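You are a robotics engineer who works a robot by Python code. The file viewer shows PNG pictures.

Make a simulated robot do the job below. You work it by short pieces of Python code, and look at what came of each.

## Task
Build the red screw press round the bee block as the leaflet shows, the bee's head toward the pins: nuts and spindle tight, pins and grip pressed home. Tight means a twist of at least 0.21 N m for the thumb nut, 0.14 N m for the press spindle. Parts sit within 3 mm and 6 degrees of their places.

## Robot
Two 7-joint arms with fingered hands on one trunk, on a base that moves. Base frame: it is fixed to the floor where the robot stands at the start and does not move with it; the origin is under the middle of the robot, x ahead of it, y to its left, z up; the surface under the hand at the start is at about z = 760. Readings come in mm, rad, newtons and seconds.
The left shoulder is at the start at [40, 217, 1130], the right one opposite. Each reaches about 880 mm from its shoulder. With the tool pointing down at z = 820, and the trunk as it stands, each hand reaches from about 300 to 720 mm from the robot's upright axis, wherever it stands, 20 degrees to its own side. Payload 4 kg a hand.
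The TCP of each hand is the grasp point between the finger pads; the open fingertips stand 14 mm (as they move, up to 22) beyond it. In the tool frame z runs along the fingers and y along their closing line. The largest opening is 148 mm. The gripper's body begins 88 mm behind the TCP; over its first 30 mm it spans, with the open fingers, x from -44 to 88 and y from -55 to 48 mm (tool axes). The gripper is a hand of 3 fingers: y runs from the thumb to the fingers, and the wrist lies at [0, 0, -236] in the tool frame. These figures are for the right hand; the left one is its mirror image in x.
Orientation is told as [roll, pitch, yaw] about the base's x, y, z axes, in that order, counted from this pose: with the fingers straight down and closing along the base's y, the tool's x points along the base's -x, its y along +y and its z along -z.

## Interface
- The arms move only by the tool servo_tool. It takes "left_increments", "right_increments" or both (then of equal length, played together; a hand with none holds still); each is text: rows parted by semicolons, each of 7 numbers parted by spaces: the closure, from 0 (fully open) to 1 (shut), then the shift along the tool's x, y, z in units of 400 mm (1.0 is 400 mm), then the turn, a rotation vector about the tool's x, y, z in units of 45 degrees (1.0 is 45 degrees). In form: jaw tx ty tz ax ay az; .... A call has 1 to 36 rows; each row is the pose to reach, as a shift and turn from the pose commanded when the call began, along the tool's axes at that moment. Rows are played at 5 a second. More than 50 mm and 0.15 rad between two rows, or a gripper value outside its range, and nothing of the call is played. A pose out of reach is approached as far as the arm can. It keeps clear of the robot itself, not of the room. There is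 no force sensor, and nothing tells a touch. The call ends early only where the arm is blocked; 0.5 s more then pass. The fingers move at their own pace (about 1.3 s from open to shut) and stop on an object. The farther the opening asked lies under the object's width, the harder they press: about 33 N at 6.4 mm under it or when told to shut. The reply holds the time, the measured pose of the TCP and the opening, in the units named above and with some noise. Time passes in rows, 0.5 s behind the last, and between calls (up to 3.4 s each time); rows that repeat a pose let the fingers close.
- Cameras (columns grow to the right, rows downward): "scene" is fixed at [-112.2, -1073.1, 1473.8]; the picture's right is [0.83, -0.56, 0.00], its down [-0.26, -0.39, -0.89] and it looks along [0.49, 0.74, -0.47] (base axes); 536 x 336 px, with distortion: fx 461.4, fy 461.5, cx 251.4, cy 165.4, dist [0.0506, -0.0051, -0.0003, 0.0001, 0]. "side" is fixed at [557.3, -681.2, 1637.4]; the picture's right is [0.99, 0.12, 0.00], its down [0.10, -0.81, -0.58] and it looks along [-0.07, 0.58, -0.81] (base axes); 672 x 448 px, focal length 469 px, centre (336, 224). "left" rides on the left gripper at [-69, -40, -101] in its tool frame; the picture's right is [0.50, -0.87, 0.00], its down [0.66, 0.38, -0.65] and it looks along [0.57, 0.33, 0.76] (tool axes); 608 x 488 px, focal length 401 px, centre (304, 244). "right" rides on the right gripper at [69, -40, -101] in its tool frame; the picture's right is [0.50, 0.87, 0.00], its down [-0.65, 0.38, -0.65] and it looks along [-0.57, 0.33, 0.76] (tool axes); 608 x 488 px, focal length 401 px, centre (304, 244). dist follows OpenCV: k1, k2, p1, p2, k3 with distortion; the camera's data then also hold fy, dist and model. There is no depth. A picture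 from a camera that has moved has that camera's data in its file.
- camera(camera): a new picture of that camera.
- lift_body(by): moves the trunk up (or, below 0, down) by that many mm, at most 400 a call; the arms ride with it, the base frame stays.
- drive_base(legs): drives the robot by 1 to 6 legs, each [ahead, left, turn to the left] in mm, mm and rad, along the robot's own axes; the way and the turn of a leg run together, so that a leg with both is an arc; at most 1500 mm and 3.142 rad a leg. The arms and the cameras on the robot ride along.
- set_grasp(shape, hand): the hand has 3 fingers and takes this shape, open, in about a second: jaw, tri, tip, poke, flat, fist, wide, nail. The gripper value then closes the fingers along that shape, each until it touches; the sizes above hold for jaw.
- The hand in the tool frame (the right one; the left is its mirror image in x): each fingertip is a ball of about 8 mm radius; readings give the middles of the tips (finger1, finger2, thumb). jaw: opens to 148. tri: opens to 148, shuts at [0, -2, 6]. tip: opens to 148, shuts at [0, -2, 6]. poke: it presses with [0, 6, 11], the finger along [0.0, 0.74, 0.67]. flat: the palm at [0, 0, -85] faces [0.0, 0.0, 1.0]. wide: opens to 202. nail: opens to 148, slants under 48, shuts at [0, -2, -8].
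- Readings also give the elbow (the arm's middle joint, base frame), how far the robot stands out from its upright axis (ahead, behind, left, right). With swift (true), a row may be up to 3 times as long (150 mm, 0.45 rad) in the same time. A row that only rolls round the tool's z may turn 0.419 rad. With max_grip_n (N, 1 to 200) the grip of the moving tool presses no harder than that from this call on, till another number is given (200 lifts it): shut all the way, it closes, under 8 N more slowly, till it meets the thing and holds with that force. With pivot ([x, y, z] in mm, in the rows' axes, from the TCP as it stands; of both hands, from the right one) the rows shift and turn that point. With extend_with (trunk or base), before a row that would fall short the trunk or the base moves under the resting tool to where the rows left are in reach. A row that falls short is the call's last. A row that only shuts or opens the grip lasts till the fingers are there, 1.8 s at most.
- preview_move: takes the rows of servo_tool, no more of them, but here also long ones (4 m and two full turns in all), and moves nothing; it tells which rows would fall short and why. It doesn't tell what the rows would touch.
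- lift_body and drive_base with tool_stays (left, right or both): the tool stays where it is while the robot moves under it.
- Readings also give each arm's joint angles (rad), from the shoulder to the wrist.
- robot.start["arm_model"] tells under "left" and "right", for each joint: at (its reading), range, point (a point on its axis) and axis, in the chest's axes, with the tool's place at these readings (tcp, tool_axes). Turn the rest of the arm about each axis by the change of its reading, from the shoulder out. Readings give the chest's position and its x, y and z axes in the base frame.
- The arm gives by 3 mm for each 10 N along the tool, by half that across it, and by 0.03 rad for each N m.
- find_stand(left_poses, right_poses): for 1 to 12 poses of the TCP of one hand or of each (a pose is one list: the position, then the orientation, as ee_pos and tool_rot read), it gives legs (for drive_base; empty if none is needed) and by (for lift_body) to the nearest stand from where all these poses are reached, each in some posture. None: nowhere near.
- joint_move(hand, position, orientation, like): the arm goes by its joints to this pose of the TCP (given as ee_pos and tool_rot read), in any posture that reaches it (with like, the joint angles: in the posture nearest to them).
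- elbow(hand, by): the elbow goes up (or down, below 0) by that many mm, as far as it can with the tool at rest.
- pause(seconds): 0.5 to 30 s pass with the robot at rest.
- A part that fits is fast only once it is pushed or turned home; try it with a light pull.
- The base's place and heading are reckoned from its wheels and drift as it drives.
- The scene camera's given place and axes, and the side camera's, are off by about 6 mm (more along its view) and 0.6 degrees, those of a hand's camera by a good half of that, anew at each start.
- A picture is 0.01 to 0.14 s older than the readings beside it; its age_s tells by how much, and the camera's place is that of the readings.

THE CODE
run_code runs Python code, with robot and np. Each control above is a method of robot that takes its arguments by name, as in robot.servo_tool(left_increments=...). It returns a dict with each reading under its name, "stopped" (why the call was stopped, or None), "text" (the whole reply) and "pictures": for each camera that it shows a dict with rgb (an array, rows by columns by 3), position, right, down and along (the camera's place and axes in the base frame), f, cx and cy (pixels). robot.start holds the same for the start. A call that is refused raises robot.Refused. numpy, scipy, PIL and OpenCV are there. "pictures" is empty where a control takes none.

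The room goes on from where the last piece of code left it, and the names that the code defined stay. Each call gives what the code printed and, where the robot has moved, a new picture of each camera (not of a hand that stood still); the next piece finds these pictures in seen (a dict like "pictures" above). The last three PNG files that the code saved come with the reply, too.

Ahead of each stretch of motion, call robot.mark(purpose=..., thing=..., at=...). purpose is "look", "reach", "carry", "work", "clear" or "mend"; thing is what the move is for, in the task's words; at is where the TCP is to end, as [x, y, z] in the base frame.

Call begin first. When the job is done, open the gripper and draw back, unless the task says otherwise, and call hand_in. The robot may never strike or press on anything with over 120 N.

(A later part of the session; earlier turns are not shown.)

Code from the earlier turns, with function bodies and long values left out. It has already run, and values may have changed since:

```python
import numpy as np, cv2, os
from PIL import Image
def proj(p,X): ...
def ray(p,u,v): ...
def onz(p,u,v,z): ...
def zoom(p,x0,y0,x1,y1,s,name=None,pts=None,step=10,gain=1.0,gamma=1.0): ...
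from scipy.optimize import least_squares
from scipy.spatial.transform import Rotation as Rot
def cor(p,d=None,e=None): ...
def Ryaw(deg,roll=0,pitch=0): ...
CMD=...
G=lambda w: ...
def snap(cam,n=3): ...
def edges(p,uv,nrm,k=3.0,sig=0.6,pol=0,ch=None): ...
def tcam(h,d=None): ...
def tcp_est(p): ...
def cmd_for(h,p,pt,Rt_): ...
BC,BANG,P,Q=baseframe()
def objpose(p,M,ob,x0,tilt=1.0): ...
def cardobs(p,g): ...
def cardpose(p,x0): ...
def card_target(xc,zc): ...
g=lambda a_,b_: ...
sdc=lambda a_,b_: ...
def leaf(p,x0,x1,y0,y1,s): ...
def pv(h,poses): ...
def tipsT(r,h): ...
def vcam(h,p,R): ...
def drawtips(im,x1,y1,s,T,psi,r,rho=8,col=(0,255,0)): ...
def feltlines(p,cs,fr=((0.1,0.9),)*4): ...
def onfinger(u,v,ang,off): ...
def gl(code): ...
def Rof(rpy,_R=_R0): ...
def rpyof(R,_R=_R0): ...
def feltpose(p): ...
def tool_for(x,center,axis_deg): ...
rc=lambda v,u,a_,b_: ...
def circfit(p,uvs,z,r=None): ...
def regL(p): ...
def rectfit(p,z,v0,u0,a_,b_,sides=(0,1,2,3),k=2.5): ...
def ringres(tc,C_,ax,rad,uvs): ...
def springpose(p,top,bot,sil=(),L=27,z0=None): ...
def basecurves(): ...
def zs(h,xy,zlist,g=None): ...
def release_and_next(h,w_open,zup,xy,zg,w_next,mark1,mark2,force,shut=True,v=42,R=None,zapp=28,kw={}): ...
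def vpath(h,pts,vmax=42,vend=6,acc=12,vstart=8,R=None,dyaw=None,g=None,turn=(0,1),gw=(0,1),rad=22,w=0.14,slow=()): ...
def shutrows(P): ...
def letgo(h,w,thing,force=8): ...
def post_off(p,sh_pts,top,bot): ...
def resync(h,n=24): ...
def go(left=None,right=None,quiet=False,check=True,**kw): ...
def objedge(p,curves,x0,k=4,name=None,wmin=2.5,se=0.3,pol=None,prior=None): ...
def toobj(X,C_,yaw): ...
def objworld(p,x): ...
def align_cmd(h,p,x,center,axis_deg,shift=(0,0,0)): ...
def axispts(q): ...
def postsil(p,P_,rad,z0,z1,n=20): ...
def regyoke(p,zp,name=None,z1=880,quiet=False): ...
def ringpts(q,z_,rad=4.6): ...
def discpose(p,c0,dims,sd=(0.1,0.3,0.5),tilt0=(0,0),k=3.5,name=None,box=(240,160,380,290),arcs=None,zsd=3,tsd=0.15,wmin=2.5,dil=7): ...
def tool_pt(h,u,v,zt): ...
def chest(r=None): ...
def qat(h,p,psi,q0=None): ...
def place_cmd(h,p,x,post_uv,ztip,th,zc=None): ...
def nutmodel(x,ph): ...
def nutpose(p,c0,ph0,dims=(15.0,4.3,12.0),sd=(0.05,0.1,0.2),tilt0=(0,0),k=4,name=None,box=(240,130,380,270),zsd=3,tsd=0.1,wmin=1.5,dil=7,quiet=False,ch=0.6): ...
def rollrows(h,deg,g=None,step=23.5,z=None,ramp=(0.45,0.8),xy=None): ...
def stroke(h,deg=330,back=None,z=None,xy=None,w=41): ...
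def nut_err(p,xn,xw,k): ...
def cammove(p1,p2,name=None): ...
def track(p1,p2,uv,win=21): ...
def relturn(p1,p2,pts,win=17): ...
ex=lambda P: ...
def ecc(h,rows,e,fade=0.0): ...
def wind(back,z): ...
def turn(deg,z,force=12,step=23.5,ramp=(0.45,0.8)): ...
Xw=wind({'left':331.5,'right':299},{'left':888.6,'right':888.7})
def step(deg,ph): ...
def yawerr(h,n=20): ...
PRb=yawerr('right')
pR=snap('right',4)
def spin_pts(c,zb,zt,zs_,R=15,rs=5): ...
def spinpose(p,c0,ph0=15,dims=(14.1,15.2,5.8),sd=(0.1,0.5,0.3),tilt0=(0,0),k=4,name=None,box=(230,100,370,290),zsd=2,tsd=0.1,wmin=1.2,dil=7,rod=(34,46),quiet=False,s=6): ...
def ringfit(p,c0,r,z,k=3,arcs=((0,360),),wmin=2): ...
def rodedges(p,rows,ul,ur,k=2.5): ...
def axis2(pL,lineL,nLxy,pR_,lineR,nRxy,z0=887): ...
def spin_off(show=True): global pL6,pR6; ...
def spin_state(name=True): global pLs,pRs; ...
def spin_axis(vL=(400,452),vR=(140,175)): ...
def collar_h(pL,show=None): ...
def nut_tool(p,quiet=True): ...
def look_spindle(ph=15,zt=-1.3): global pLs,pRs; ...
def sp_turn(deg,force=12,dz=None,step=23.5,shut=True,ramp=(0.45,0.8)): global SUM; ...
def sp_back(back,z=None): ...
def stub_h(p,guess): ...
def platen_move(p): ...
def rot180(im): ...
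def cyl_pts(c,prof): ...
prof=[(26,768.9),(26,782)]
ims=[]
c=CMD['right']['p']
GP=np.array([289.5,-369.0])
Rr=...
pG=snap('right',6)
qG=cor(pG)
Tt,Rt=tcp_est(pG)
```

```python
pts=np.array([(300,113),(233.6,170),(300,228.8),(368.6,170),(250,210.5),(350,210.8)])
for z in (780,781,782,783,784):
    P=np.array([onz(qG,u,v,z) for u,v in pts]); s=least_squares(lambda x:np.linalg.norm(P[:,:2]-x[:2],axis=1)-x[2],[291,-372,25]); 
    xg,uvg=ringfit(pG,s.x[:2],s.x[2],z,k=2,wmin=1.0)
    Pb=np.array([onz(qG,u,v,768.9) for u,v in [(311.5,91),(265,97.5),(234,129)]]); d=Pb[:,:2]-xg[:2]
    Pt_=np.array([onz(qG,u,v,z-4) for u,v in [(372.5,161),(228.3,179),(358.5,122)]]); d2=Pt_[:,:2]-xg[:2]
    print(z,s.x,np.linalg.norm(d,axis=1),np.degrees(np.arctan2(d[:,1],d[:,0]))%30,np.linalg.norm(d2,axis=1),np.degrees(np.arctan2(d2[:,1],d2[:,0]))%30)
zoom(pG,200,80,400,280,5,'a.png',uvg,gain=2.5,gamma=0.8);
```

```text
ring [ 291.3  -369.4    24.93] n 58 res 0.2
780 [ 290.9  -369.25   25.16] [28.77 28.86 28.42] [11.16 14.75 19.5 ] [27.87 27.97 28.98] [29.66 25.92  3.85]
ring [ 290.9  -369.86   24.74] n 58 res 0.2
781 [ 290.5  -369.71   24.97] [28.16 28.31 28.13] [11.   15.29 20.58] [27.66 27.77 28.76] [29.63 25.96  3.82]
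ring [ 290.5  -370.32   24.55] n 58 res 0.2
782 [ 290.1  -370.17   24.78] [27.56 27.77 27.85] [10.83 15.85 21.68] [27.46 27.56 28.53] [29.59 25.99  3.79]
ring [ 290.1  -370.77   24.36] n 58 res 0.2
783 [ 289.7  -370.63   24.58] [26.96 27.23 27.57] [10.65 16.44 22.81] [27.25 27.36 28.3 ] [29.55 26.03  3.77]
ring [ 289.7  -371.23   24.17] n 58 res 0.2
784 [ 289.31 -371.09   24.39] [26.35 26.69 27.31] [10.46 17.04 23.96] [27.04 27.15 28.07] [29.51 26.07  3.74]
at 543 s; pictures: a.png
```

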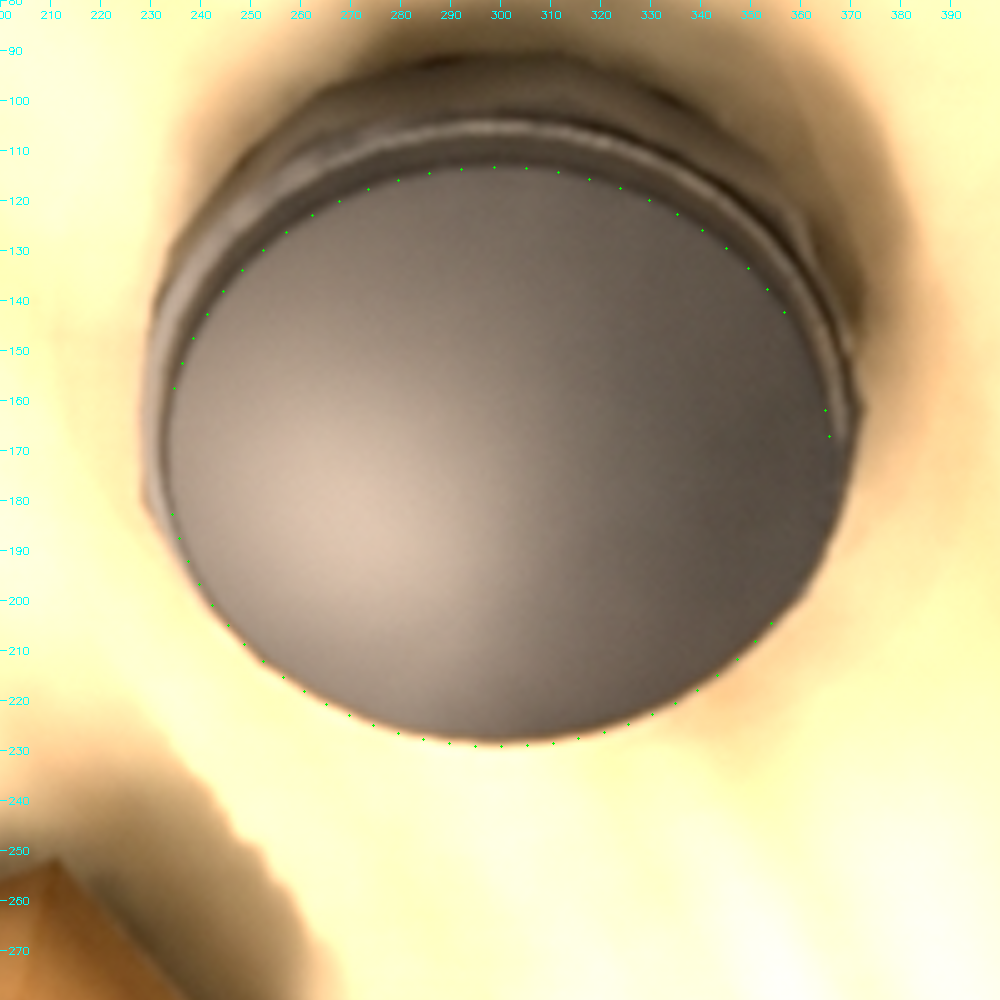

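```python
GC=np.array([288.2,-370.6])
Rr=vpath('right',[[*GC,800],[*GC,785.4]],vmax=11,vend=2,vstart=7,acc=3,dyaw=-4,g=G(66),turn=(0,0.5),rad=6)
print(len(Rr))
robot.mark(purpose='reach',thing='grip',at=[288,-371,785])
r=go(right=shutrows(Rr),max_grip_n=16)
pG2=snap('right',6); zoom(pG2,190,110,410,330,4.5,'a.png',gain=1.8,gamma=0.8); print(tcp_est(pG2)[0]-CMD['right']['p'])
```

```text
5
right pos [ 288.1 -371.   787. ] err [-0.1 -0.4  1.6] yaw 16.2 rot err mrad [3.57 2.07 2.75] width 52.7 tips [[27.0, 14.8, 6.3], [-31.4, 17.5, 6.6], [0.2, -34.0, 5.9]] q [1.056, 1.435, -1.487, 2.361, -2.396, 1.576, 1.789]
[ 1.45 -0.62  0.92]
at 546 s; pictures: scene, right, side, a.png
```

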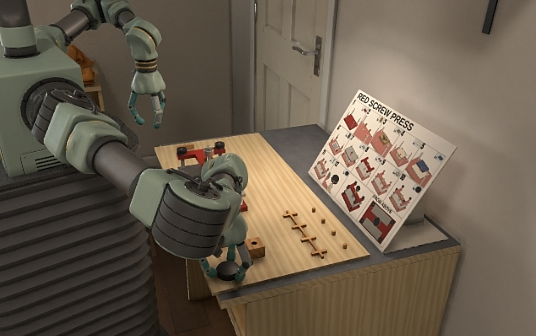

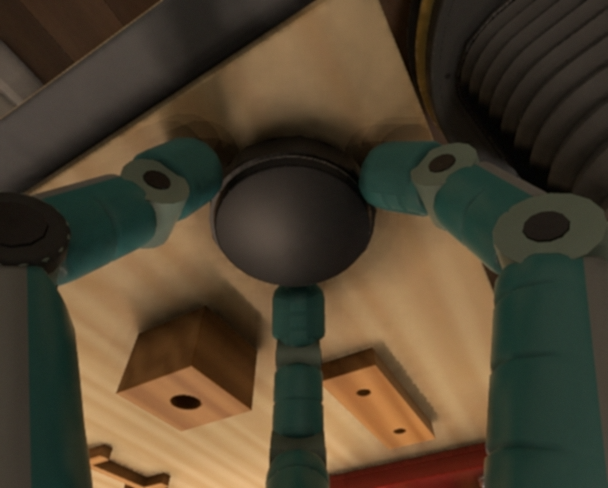

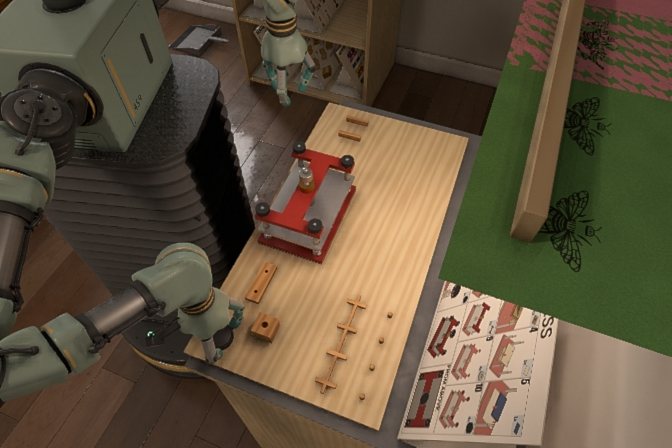

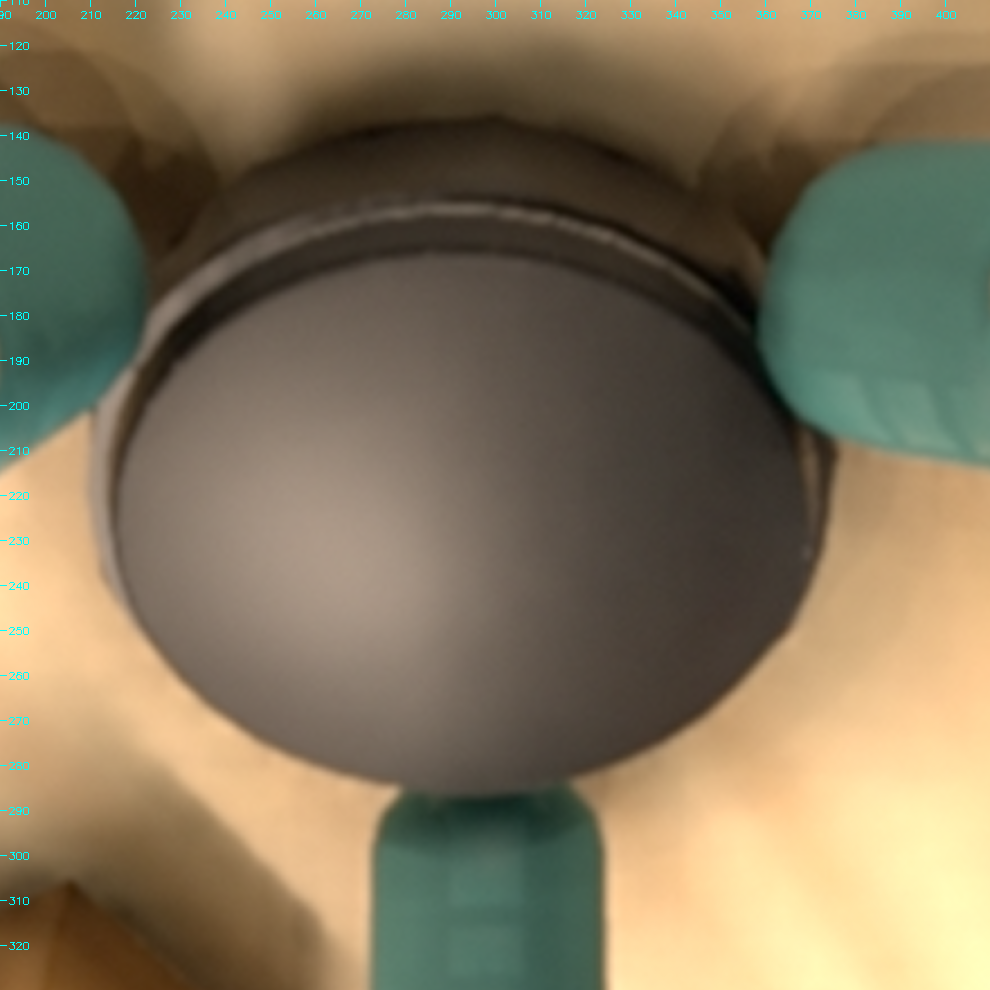

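```python
def gripfit(p,c0,tilt0=(0,0),name='a.png',zsd=1.0,rsd=0.15,tsd=0.05,k=3):
    return discpose(p,c0,(24.6,5,3.0),sd=(rsd,0.01,0.01),tilt0=tilt0,k=k,name=name,box=(200,130,390,300),arcs=[(0,0,-180,180)],zsd=zsd,tsd=tsd,wmin=0.8)
c0=tool_pt('right',293,220.5,4.3); print(c0)
g0=gripfit(pG2,c0,tsd=0.005,name=None)
robot.mark(purpose='carry',thing='grip',at=[417,-62,933])
r=go(right=zs('right',GC,[788,793,801,811]))
pG3=snap('right',6); g1=gripfit(pG3,g0[:3],name=None)
zoom(pG3,190,110,410,330,4.5,'a.png',gain=1.8,gamma=0.8);
print(track(pG2,pG3,[(293,166),(216,225),(368,215),(250,274),(340,272),(290,155)],win=15)-np.array([(293,166),(216,225),(368,215),(250,274),(340,272),(290,155)]))
```

```text
[ 1.68 -2.27  4.3 ]
top centre [ 0.76 -2.35  4.5 ] tilt deg [-0.37  0.18] dims [24.58  5.    3.  ] sd [0.37 0.2  0.54 0.2  0.21 0.13 0.01 0.01] [(0, 47, 0.43)]
right pos [ 288.3 -372.3  812.5] err [ 0.1 -1.7  1.5] yaw 16.2 rot err mrad [3.57 2.07 2.75] width 49.5 tips [[25.2, 13.9, 4.8], [-29.7, 16.8, 5.9], [-0.2, -31.9, 5.3]] q [1.105, 1.459, -1.443, 2.391, -2.353, 1.648, 1.749]
top centre [ 0.93 -2.5   3.97] tilt deg [-2.73  3.37] dims [24.65  5.    3.  ] sd [0.38 0.2  0.56 0.29 0.29 0.13 0.01 0.01] [(0, 49, 0.52)]
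[[   1.79   -0.3 ]
 [ -60.08   81.96]
 [  -1.73    4.95]
 [   2.21   76.19]
 [ -19.43    7.85]
 [-236.   -172.74]]
at 547 s; pictures: scene, right, side, a.png
```

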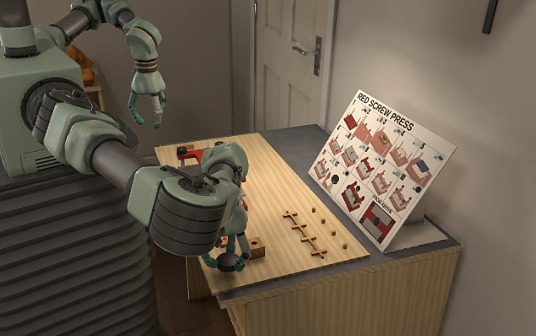

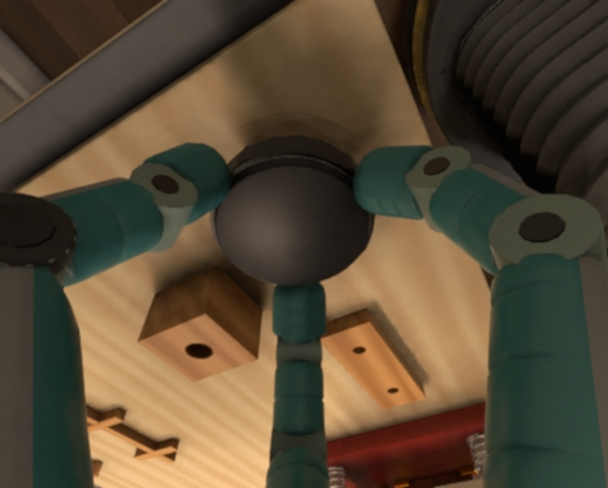

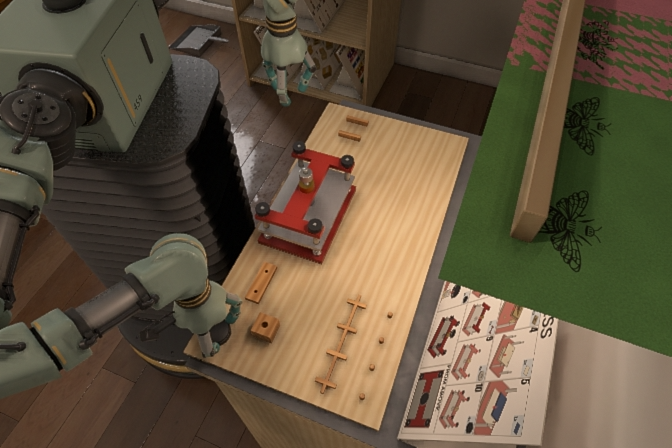

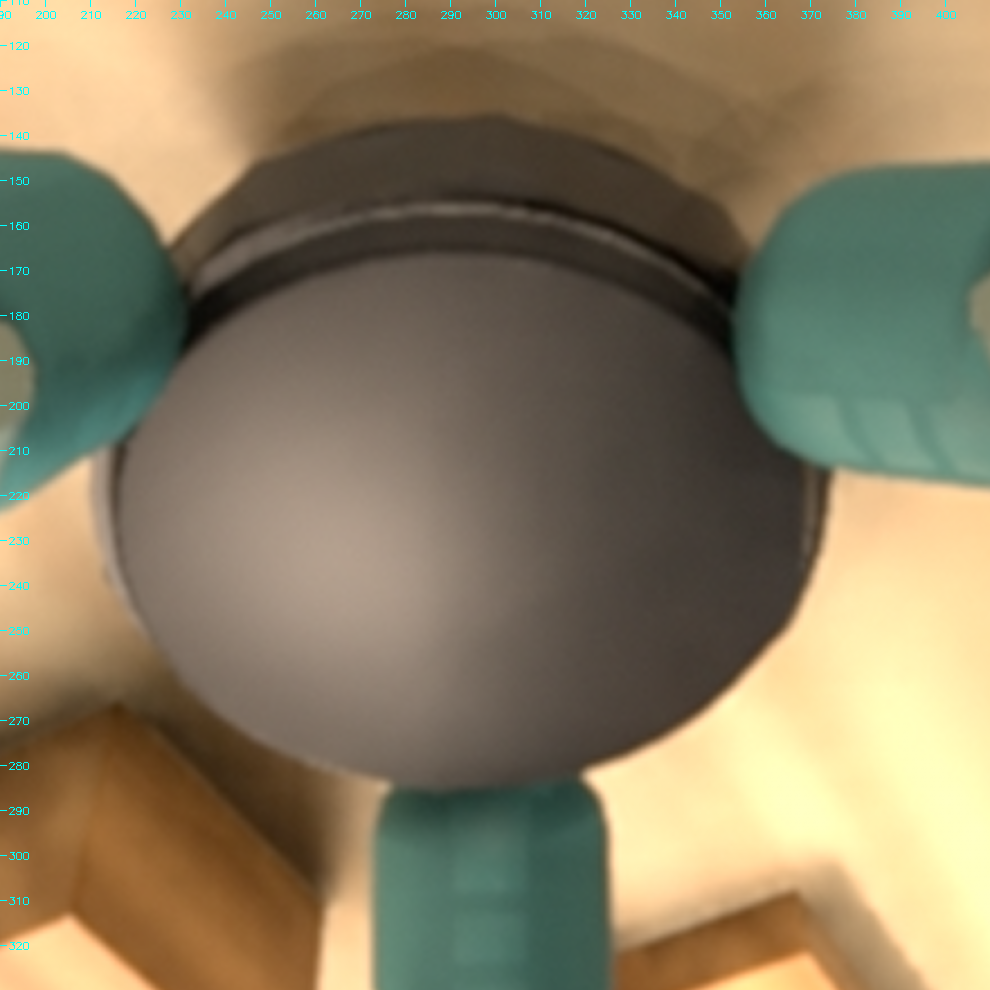

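```python
TG=np.array([417.5,-58.9])
Rr=vpath('right',[[*GC,870],[335,-258,966],[*TG,966],[*TG,953]],vmax=40,vend=3,vstart=14,acc=8,dyaw=-3,rad=40)
print(len(Rr),[np.round(a[0]).tolist() for a in Rr])
robot.mark(purpose='carry',thing='grip',at=[417,-59,933])
r=go(right=Rr)
pG4=snap('right',8); pL7=snap('left',8)
zoom(pG4,190,70,410,330,4,'a.png',gain=1.3,gamma=0.8); zoom(pL7,350,350,480,488,7,'b.png',gain=1.4,gamma=0.9);
```

```text
14 [[288.0, -371.0, 829.0], [289.0, -369.0, 855.0], [295.0, -354.0, 884.0], [307.0, -325.0, 909.0], [319.0, -296.0, 934.0], [332.0, -265.0, 956.0], [347.0, -230.0, 966.0], [362.0, -193.0, 966.0], [377.0, -156.0, 966.0], [392.0, -121.0, 966.0], [404.0, -92.0, 966.0], [413.0, -70.0, 966.0], [417.0, -59.0, 960.0], [418.0, -59.0, 953.0]]
right pos [417.2 -59.  953. ] err [-0.3 -0.1  0. ] yaw 13.2 rot err mrad [-3.08  4.42  4.11] width 0.0 tips [[5.2, 4.0, 5.8], [-5.6, 3.8, 6.5], [-0.5, -5.5, 6.3]] q [1.518, 0.396, -1.333, 1.988, -2.335, 2.244, 2.128]
at 551 s; pictures: scene, right, side, a.png, b.png
```

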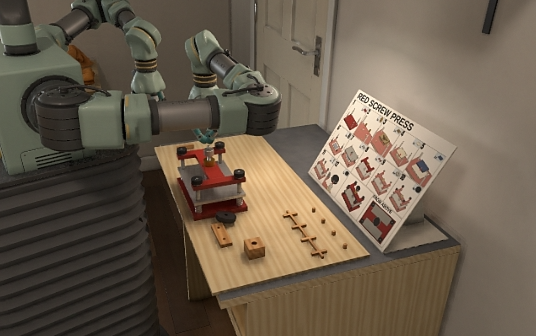

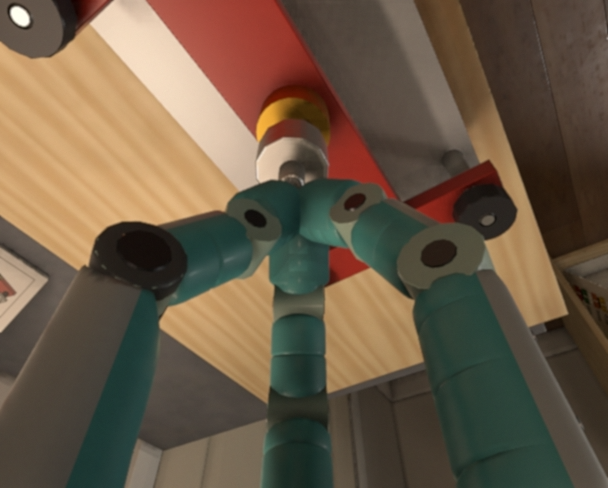

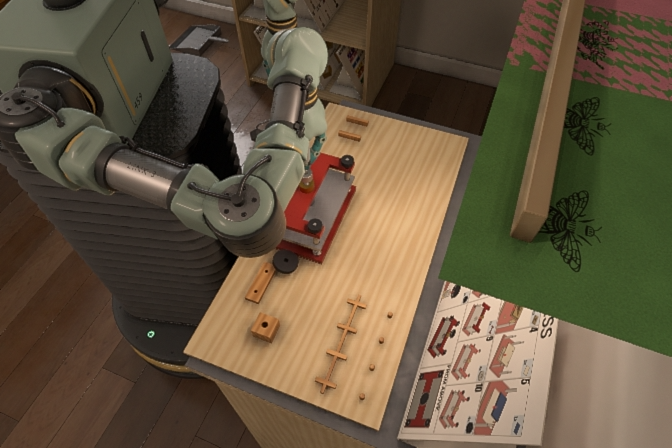

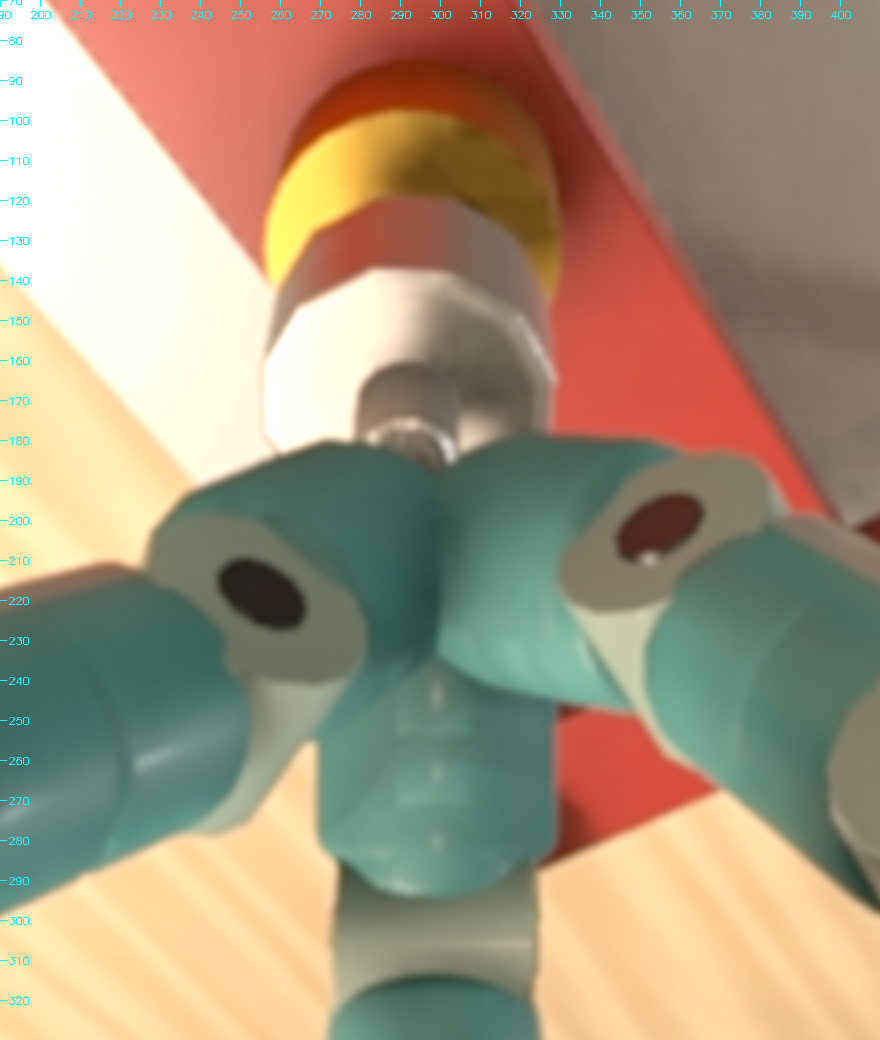

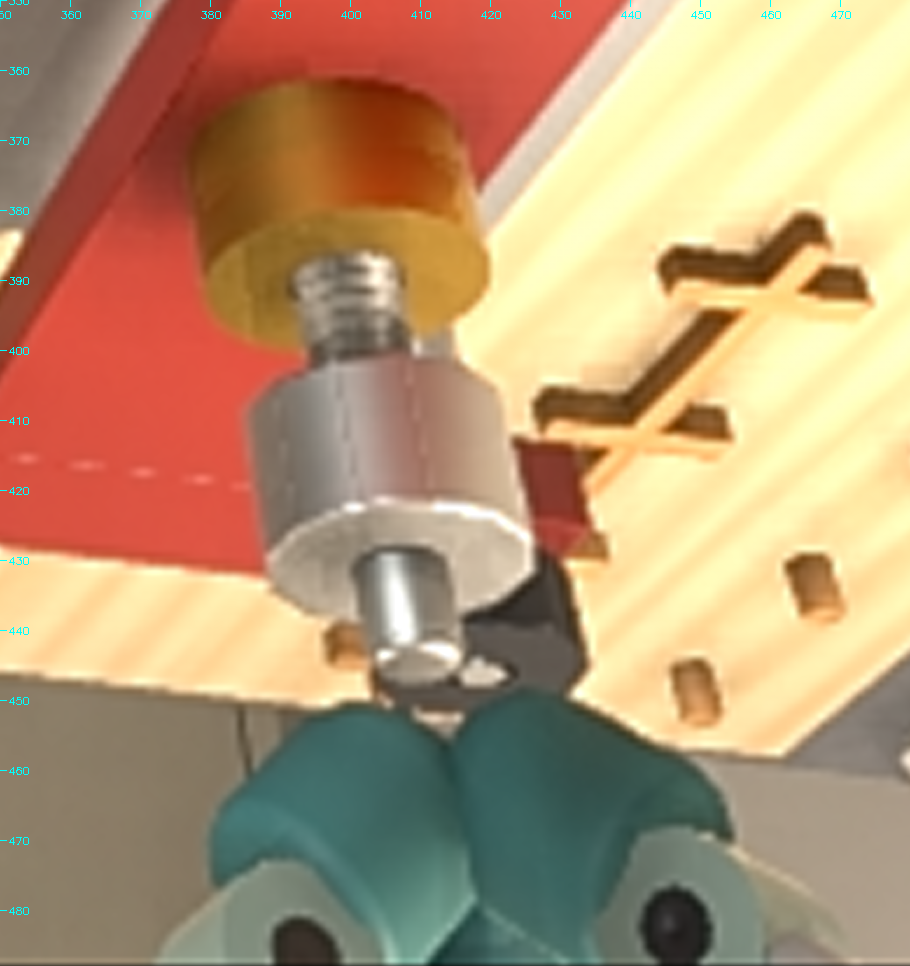

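```python
sc=snap('scene',10); sd=snap('side',10)
a=zoom(sc,195,190,265,260,11,None,gain=1.8,gamma=0.8); b=zoom(sd,240,230,330,310,9.625,None,gain=1.8,gamma=0.8)
Image.fromarray(np.hstack([a,b[:a.shape[0]]])).save('a.png')
for z in (775,782,789,795): print(z,onz(cor(sd),286,261.5,z),onz(cor(sc),226,216.5,z))
```

```text
775 [ 387.8  -191.83  775.  ] [ 397.09 -184.2   775.  ]
782 [ 389.18 -195.83  782.  ] [ 391.97 -193.09  782.  ]
789 [ 390.56 -199.83  789.  ] [ 386.85 -201.98  789.  ]
795 [ 391.74 -203.27  795.  ] [ 382.46 -209.61  795.  ]
at 551 s; pictures: a.png
```

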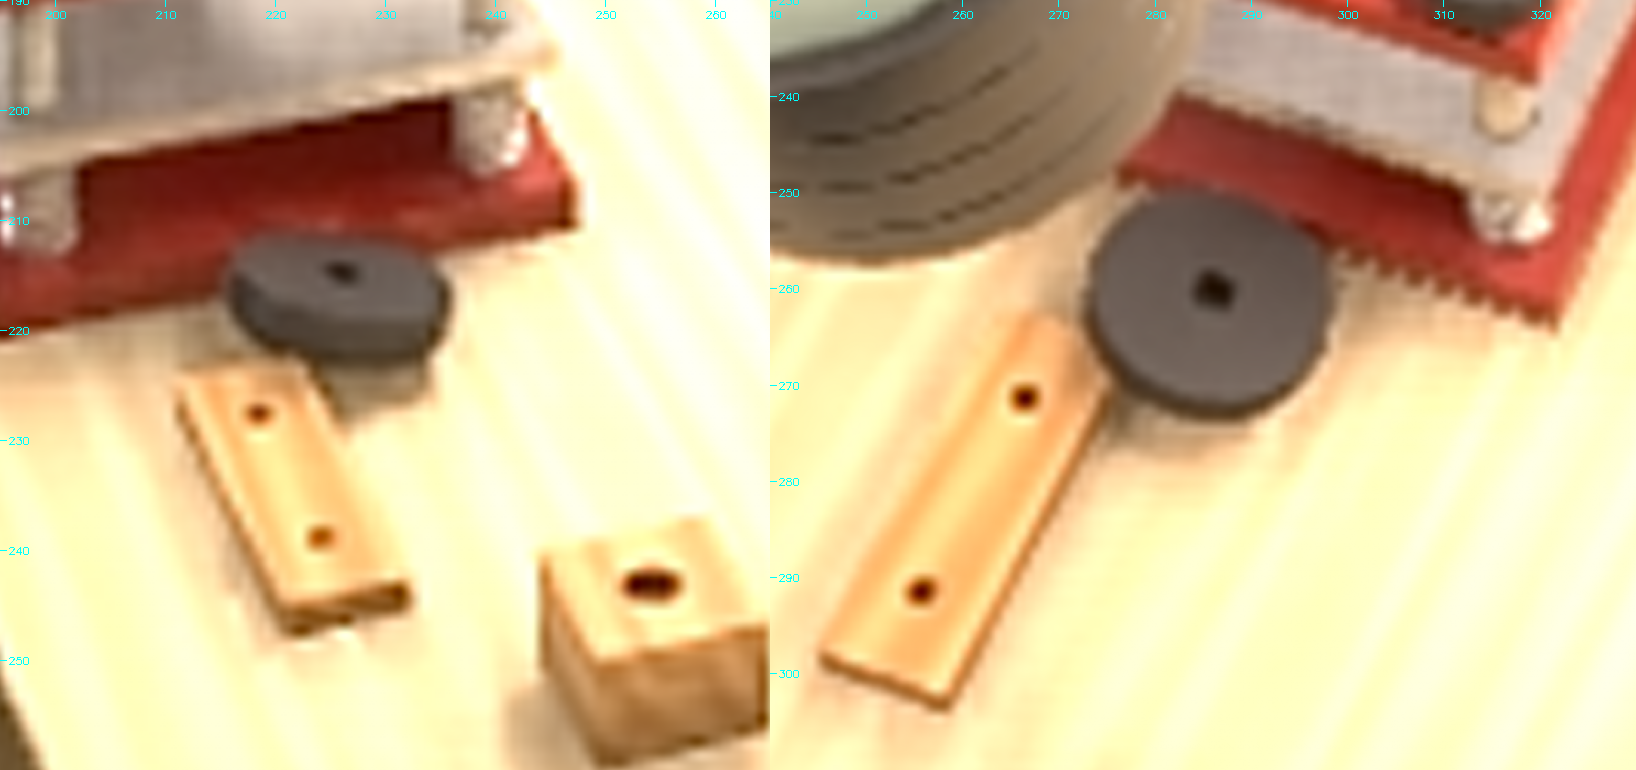

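```python
U=np.array([np.cos(np.radians(76.2)),np.sin(np.radians(76.2))]); V=np.array([U[1],-U[0]])
uv_of=lambda P:((np.asarray(P)[...,:2]-BC[:2])@U,(np.asarray(P)[...,:2]-BC[:2])@V)
q=cor(PRb)
print('yoke corner',uv_of(onz(q,325,163,871.5)),'platen corner',uv_of(onz(q,323,110,822)),uv_of(onz(q,33,188,822)),'base corner',uv_of(onz(q,327,66,784)),uv_of(onz(q,58,143,784)))
# finger joints when shut, from the side discs seen in the hand camera
tc=tcam('right')
def joint(u,v,az,side):
    e=np.array([np.cos(az),np.sin(az),0]); n=np.array([-e[1],e[0],0]); d=ray(tc,u,v); o=tc['position']; off=np.sign(o@n)*side
    P=o+d*(off-o@n)/(d@n); return round(P@e,1),round(P[2],1)
print('thumb',joint(255,218,-np.pi/2,9),joint(140,252,-np.pi/2,11),'f1',joint(355,202,np.pi/6,9),joint(437,252,np.pi/6,11))
print('open 74',joint(124,167,-np.pi/2,9),joint(492,146,np.pi/6,9),joint(596,221,np.pi/6,11))
# disc pose from the two fixed cameras
def fit_disc(pics,x0,r=27.2,k=1.5,wmin=1.5):
    th=np.radians(np.arange(0,360,10.)); x=np.array(x0,float)
    def W(x,p,t): return proj(cor(p),Rot.from_rotvec([x[3],x[4],0]).apply(np.c_[r*np.cos(t),r*np.sin(t),0*t])+x[:3])
    for kk in (k,k,1.0):
        D=[]
        for p in pics:
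            uv=W(x,p,th); t_=W(x,p,th+1e-3)-uv; t_/=np.linalg.norm(t_,axis=1)[:,None]; N=np.c_[t_[:,1],-t_[:,0]]; E_,w=edges(p,uv,N,kk); D.append((p,E_,N,w>wmin))
        s=least_squares(lambda y:np.concatenate([((W(y,p,th)-E_)*N).sum(1)[m] for p,E_,N,m in D]),x,loss='soft_l1',f_scale=0.3); x=s.x
    print(x[:3],np.degrees(x[3:]),np.median(np.abs(s.fun))); return x,[W(x,p,th) for p in pics]
for z in (780,784,788): print(z,onz(cor(sd),286.0,260.0,z),onz(cor(sc),226,214.6,z))
xd,uvs=fit_disc([sc,sd],[391,-194,786,-0.12,0.2])
a=zoom(sc,205,200,250,235,16,None,uvs[0],gain=1.8,gamma=0.8); b=zoom(sd,263,243,308,278,16,None,uvs[1],gain=1.8,gamma=0.8); Image.fromarray(np.hstack([a,b])).save('a.png')
print('holder',[onz(cor(sd),u,v,777).round(1) for u,v in ((265.8,262.2),(245,298.5),(258.5,303.2))])
```

```text
yoke corner (np.float64(-105.50772398265467), np.float64(-69.96131572687716)) platen corner (np.float64(-102.0078894364961), np.float64(-70.31082560546128)) (np.float64(-103.92215639849906), np.float64(71.95085186383054)) base corner (np.float64(-106.7119954482929), np.float64(-74.96520267238118)) (np.float64(-108.97640320967729), np.float64(74.59955363078474))
thumb (np.float64(17.4), np.float64(-12.8)) (np.float64(39.6), np.float64(-40.5)) f1 (np.float64(23.5), np.float64(-9.9)) (np.float64(38.5), np.float64(-40.0))
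open 74 (np.float64(50.6), np.float64(-15.2)) (np.float64(58.1), np.float64(-12.3)) (np.float64(63.0), np.float64(-46.2))
780 [ 388.11 -191.06  780.  ] [ 398.   -182.88  780.  ]
784 [ 388.9  -193.36  784.  ] [ 395.05 -188.    784.  ]
788 [ 389.69 -195.67  788.  ] [ 392.1  -193.13  788.  ]
[ 390.31 -197.66  789.63] [-5.12 16.87] 0.09999243934377602
holder [array([ 345.9, -199.9,  777. ]), array([ 321.9, -288.3,  777. ]), array([ 351.3, -295.2,  777. ])]
at 551 s; pictures: a.png
```

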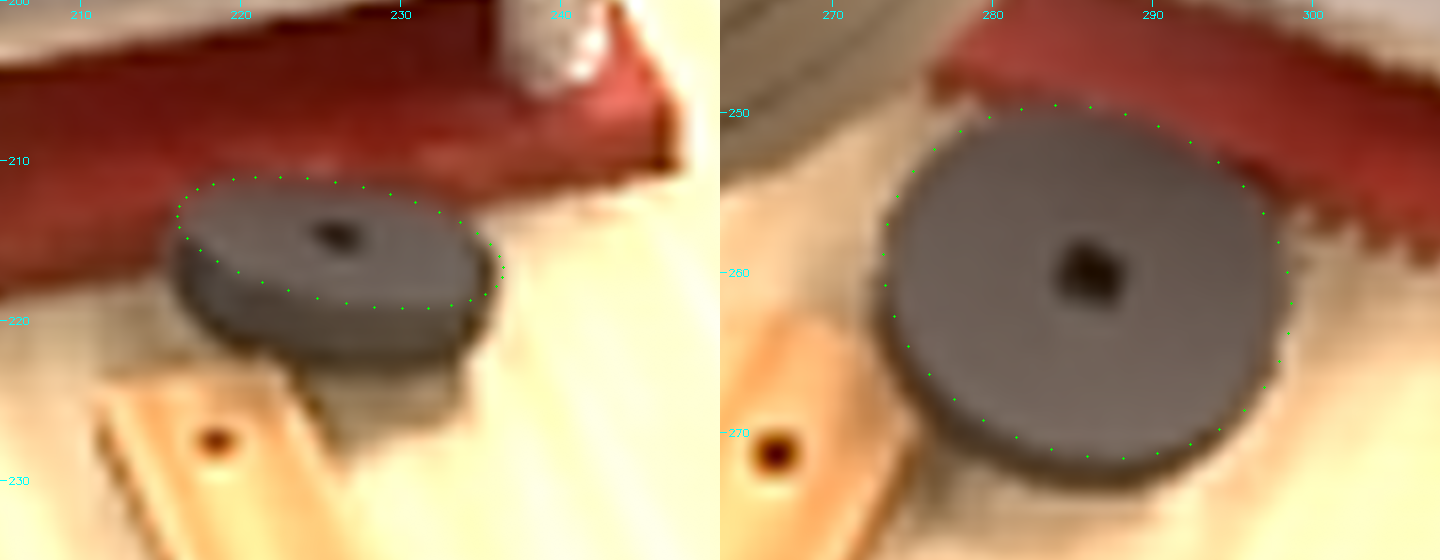

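```python
RD=Rot.from_rotvec(np.radians(15)*np.r_[V,0]).as_matrix()@Ryaw(-14); print(RD[:,2])
PD=xd[:3]-15.8*RD[:,2]+[-1.2,1.0,0]   # command that puts the tips on the disc's middle
H1=PD-16*RD[:,2]; H0=PD-135*RD[:,2]; print(PD,H1,H0)
Rr=vpath('right',[[H0[0],H0[1],950],H1],vmax=36,vend=4,vstart=10,acc=8,R=RD,turn=(0.05,0.6),rad=45)
print(len(Rr),[np.round(a[0]).tolist() for a in Rr])
robot.mark(purpose='mend',thing='grip',at=np.round(PD).tolist())
r=go(right=Rr,max_grip_n=10)
pD=snap('right',6); zoom(pD,190,60,410,280,4.5,'a.png',gain=1.8,gamma=0.8); print(tcp_est(pD)[0]-CMD['right']['p'])
```

```text
[ 0.06  0.25 -0.97]
[ 388.14 -200.63  804.89] [ 387.15 -204.65  820.34] [ 379.8  -234.56  935.29]
12 [[415.0, -71.0, 953.0], [411.0, -90.0, 952.0], [405.0, -116.0, 952.0], [399.0, -147.0, 951.0], [392.0, -180.0, 951.0], [385.0, -211.0, 947.0], [382.0, -226.0, 920.0], [383.0, -220.0, 888.0], [385.0, -214.0, 861.0], [386.0, -209.0, 841.0], [387.0, -206.0, 827.0], [387.0, -205.0, 820.0]]
right pos [ 387.1 -205.5  822. ] err [-0.05 -0.85  1.66] yaw -13.8 rot err mrad [1.42 4.9  3.23] width 0.0 tips [[5.0, 3.4, 7.2], [-5.6, 3.8, 6.5], [0.5, -5.3, 5.9]] q [0.923, 0.97, -1.07, 2.236, -2.389, 1.789, 2.403]
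[ 1.15 -1.65  0.55]
at 555 s; pictures: scene, right, side, a.png
```

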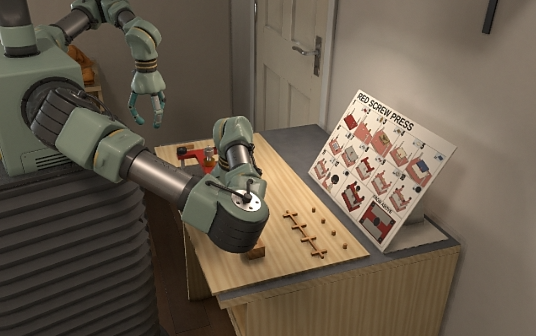

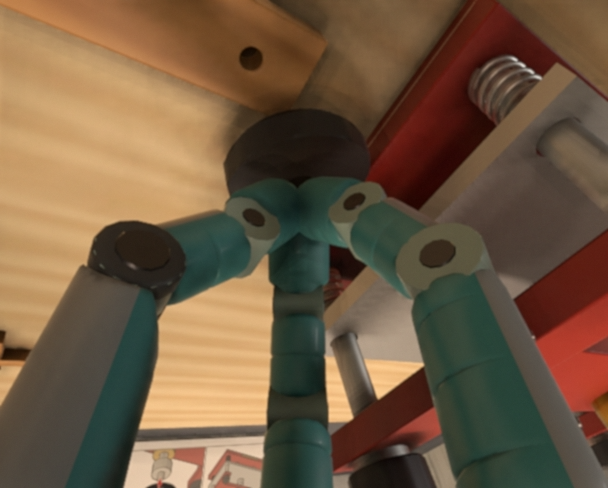

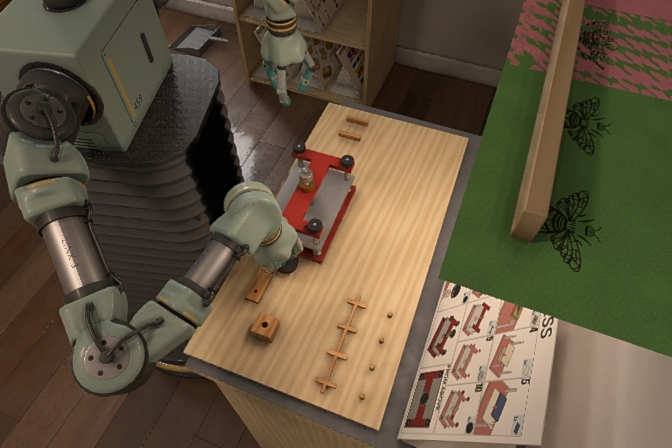

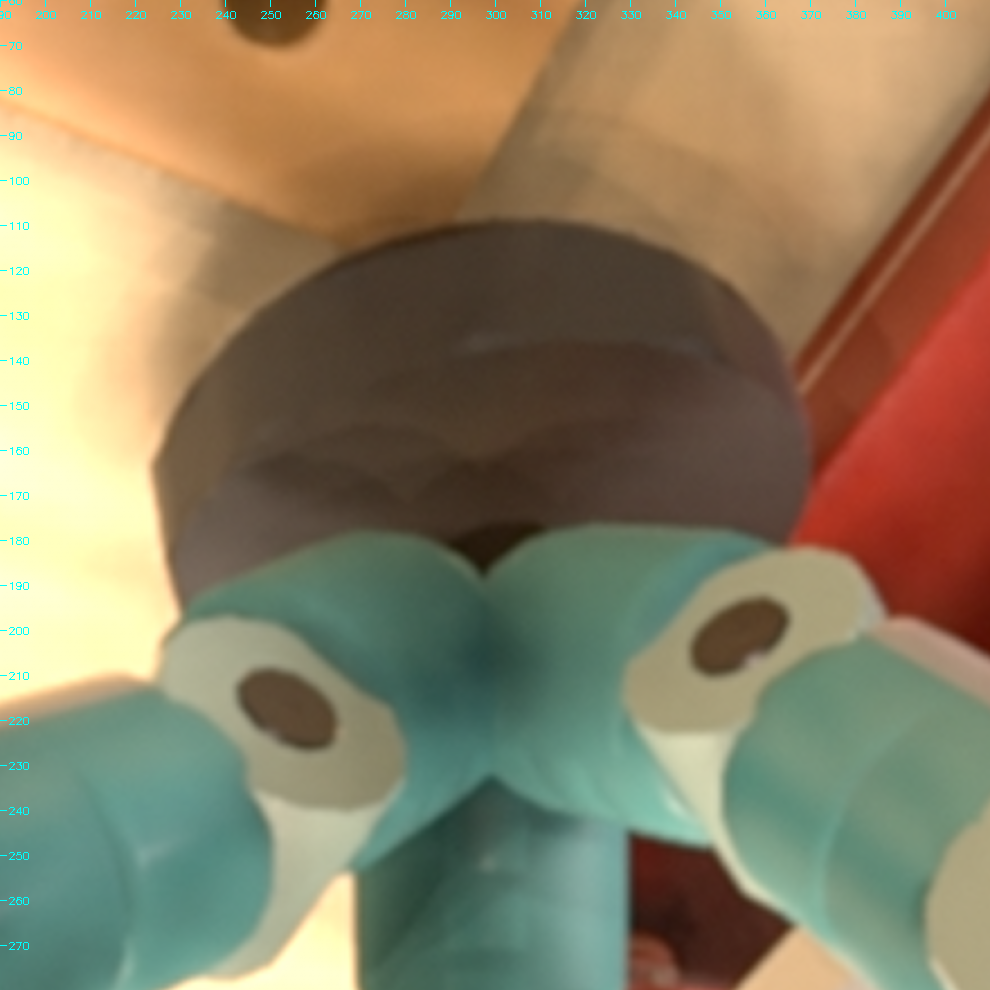

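```python
qD=cor(pD)
def disc_model(x):
    t=np.radians(np.arange(0,360,8.)); Rm=Rot.from_rotvec([x[3],x[4],0]); C=lambda r,z:Rm.apply(np.c_[r*np.cos(t),r*np.sin(t),np.full(len(t),z)])+x[:3]
    return np.vstack([C(26.6,0),C(27,-10),C(24.6,-13),C(5.2,0)])
zoom(pD,200,70,400,230,5,'a.png',proj(qD,disc_model(xd)),gain=3,gamma=0.8)
print('holder',[onz(qD,u,v,778).round(1) for u,v in ((327,45),(272,118))])
```

```text
holder [array([ 344.9, -198.5,  778. ]), array([ 372.7, -210.1,  778. ])]
at 555 s; pictures: a.png
```

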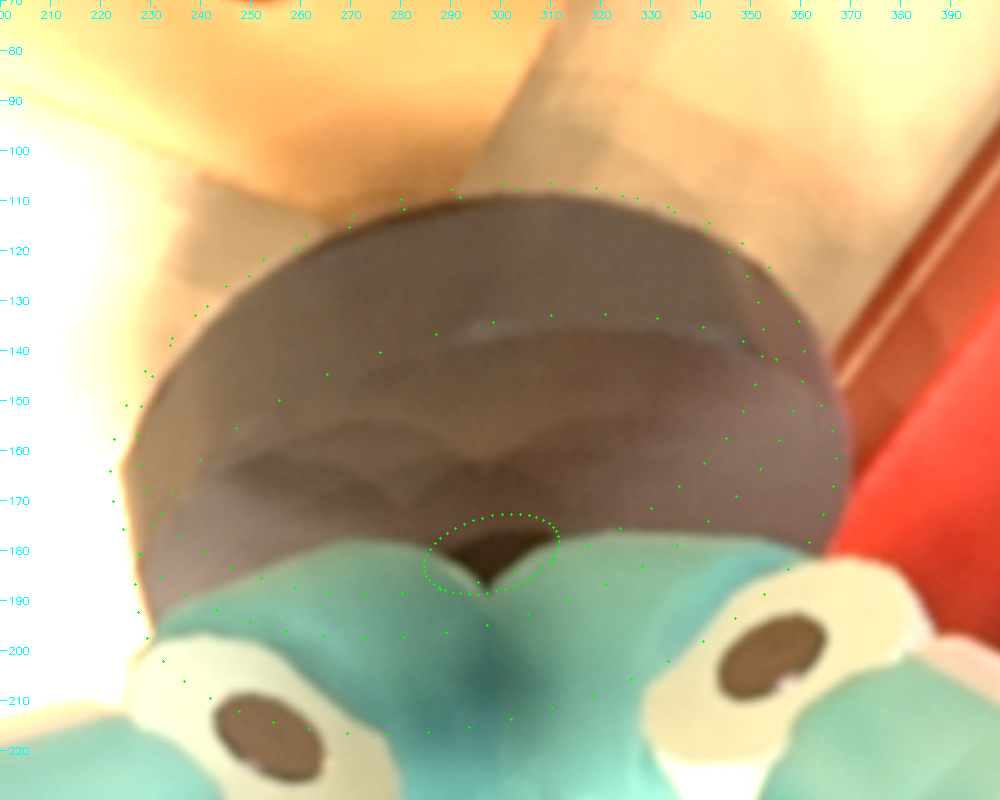

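```python
P0=PD+[1.0,0,0.6]; d1=np.array([np.cos(np.radians(-38)),np.sin(np.radians(-38)),0])
pts=[P0-9*RD[:,2],P0-4*RD[:,2],P0-1.2*RD[:,2],P0]+[P0+d1*s+[0,0,dz] for s,dz in ((3,-0.6),(7,-2.2),(11,-4.8),(15,-7.2),(20,-8.0))]
robot.mark(purpose='mend',thing='grip',at=[428,-255,797])
r=go(right=[(p_,RD,1.0) for p_ in pts])
pD2=snap('right',6); zoom(pD2,190,80,410,280,4.5,'a.png',gain=1.8,gamma=0.8); print(tcp_est(pD2)[0],tcp_est(pD2)[0]-CMD['right']['p'])
```

```text
right pos [ 403.8 -209.8  801.7] err [-1.1   3.15  4.21] yaw -13.8 rot err mrad [3.6  5.39 4.22] width 0.0 tips [[4.7, 4.7, 7.3], [-6.1, 5.0, 6.6], [-0.4, -5.5, 4.9]] q [0.897, 0.956, -1.075, 2.142, -2.386, 1.74, 2.342]
[ 405.41 -213.73  802.26] [ 0.52 -0.79  4.78]
at 557 s; pictures: scene, right, side, a.png
```

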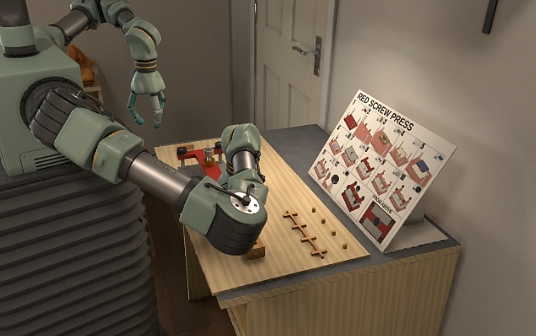

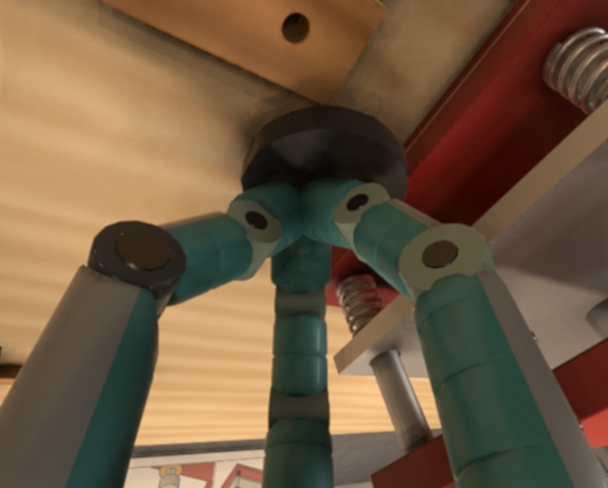

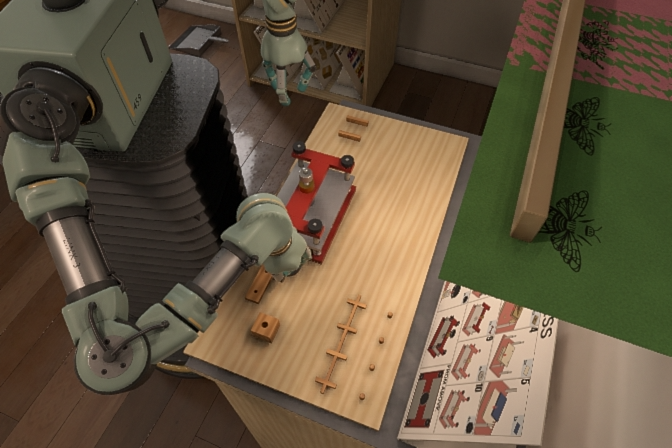

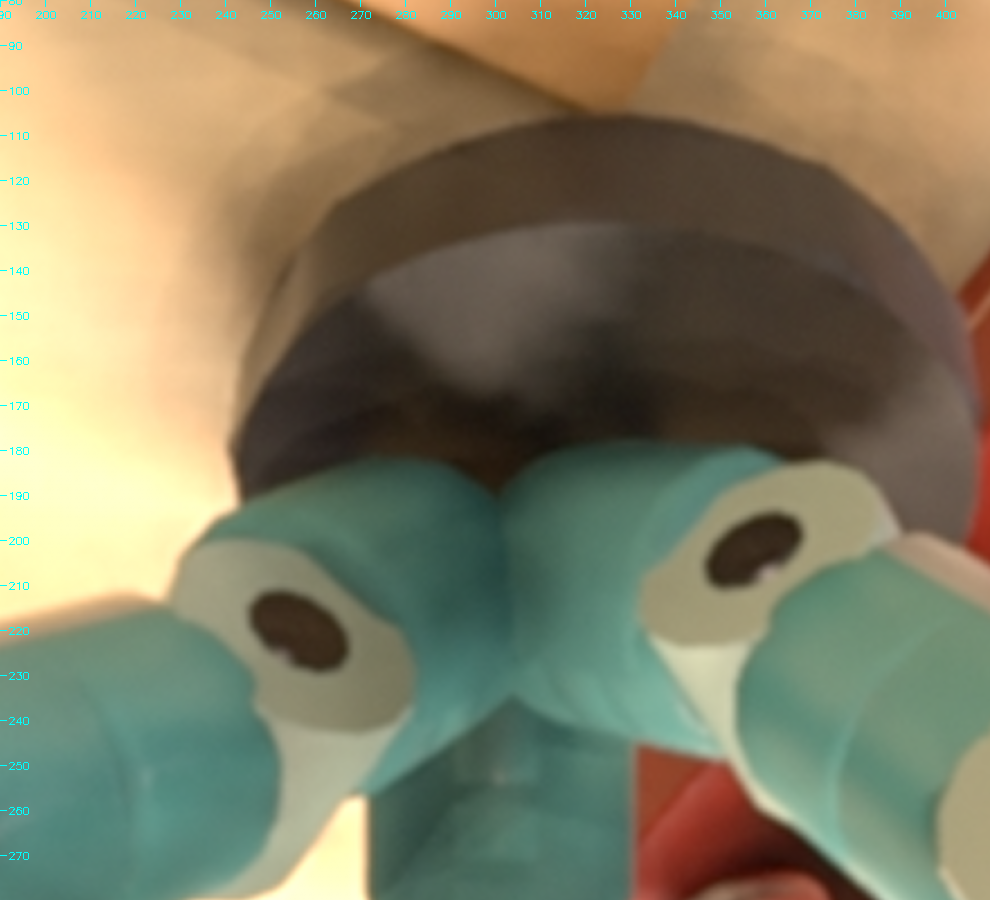

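```python
def fit_pts(p,x0,sets,tsd=0.3,zprior=None):
    """sets: list of (pixel points, radius, height under the upper face)"""
    q=cor(p); t=np.radians(np.arange(0,360,0.5))
    def res(x):
        Rm=Rot.from_rotvec([x[3],x[4],0]); o=[]
        for pts,r_,z_ in sets:
            uv=proj(q,Rm.apply(np.c_[r_*np.cos(t),r_*np.sin(t),np.full(len(t),z_)])+x[:3]); c=uv.mean(0)
            for a in pts:
                d=np.linalg.norm(uv-a,axis=1); i=d.argmin(); tg=uv[(i+1)%len(t)]-uv[i-1]; n=np.array([tg[1],-tg[0]]); o.append((np.array(a)-uv[i])@n/np.linalg.norm(n))
        n=Rm.apply([0,0,1]); low=x[2]-13.1*n[2]-24.6*np.hypot(n[0],n[1])
        return np.r_[o,(low-768.9)/0.7,(x[3:]-np.array(x0)[3:])/tsd]
    s=least_squares(res,x0,diff_step=None,x_scale=[1,1,1,.03,.03]); print(s.x[:3],np.degrees(s.x[3:]),np.round(s.fun,1)); return s.x
xd2=fit_pts(pD2,[398,-204,787,-0.05,0.2],[([(272,144),(296,133.5),(325,129.5),(350,132),(378,143),(398,163),(407,183),(248,175)],26.5,0),([(264,126),(292,112),(330,105.5),(372,116),(395,137)],27.0,-10)])
zoom(pD2,220,80,420,240,5,'a.png',proj(cor(pD2),disc_model(xd2)),gain=3,gamma=0.8)
print('holder',[onz(cor(pD2),u,v,778).round(1) for u,v in ((387,8),(328,108))], 'tips',tcp_est(pD2)[0]+RD@[0,0,14])
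```

```text
[ 398.48 -202.44  788.6 ] [12.94 11.64] [ 0.4  0.1 -0.1 -0.2  0.   1.3 -1.   1.3 -1.6  0.4 -0.4 -0.5  0.9 -0.2  0.9  0. ]
holder [array([ 344. , -200.7,  778. ]), array([ 373.9, -207. ,  778. ])] tips [ 406.28 -210.21  788.74]
at 557 s; pictures: a.png
```

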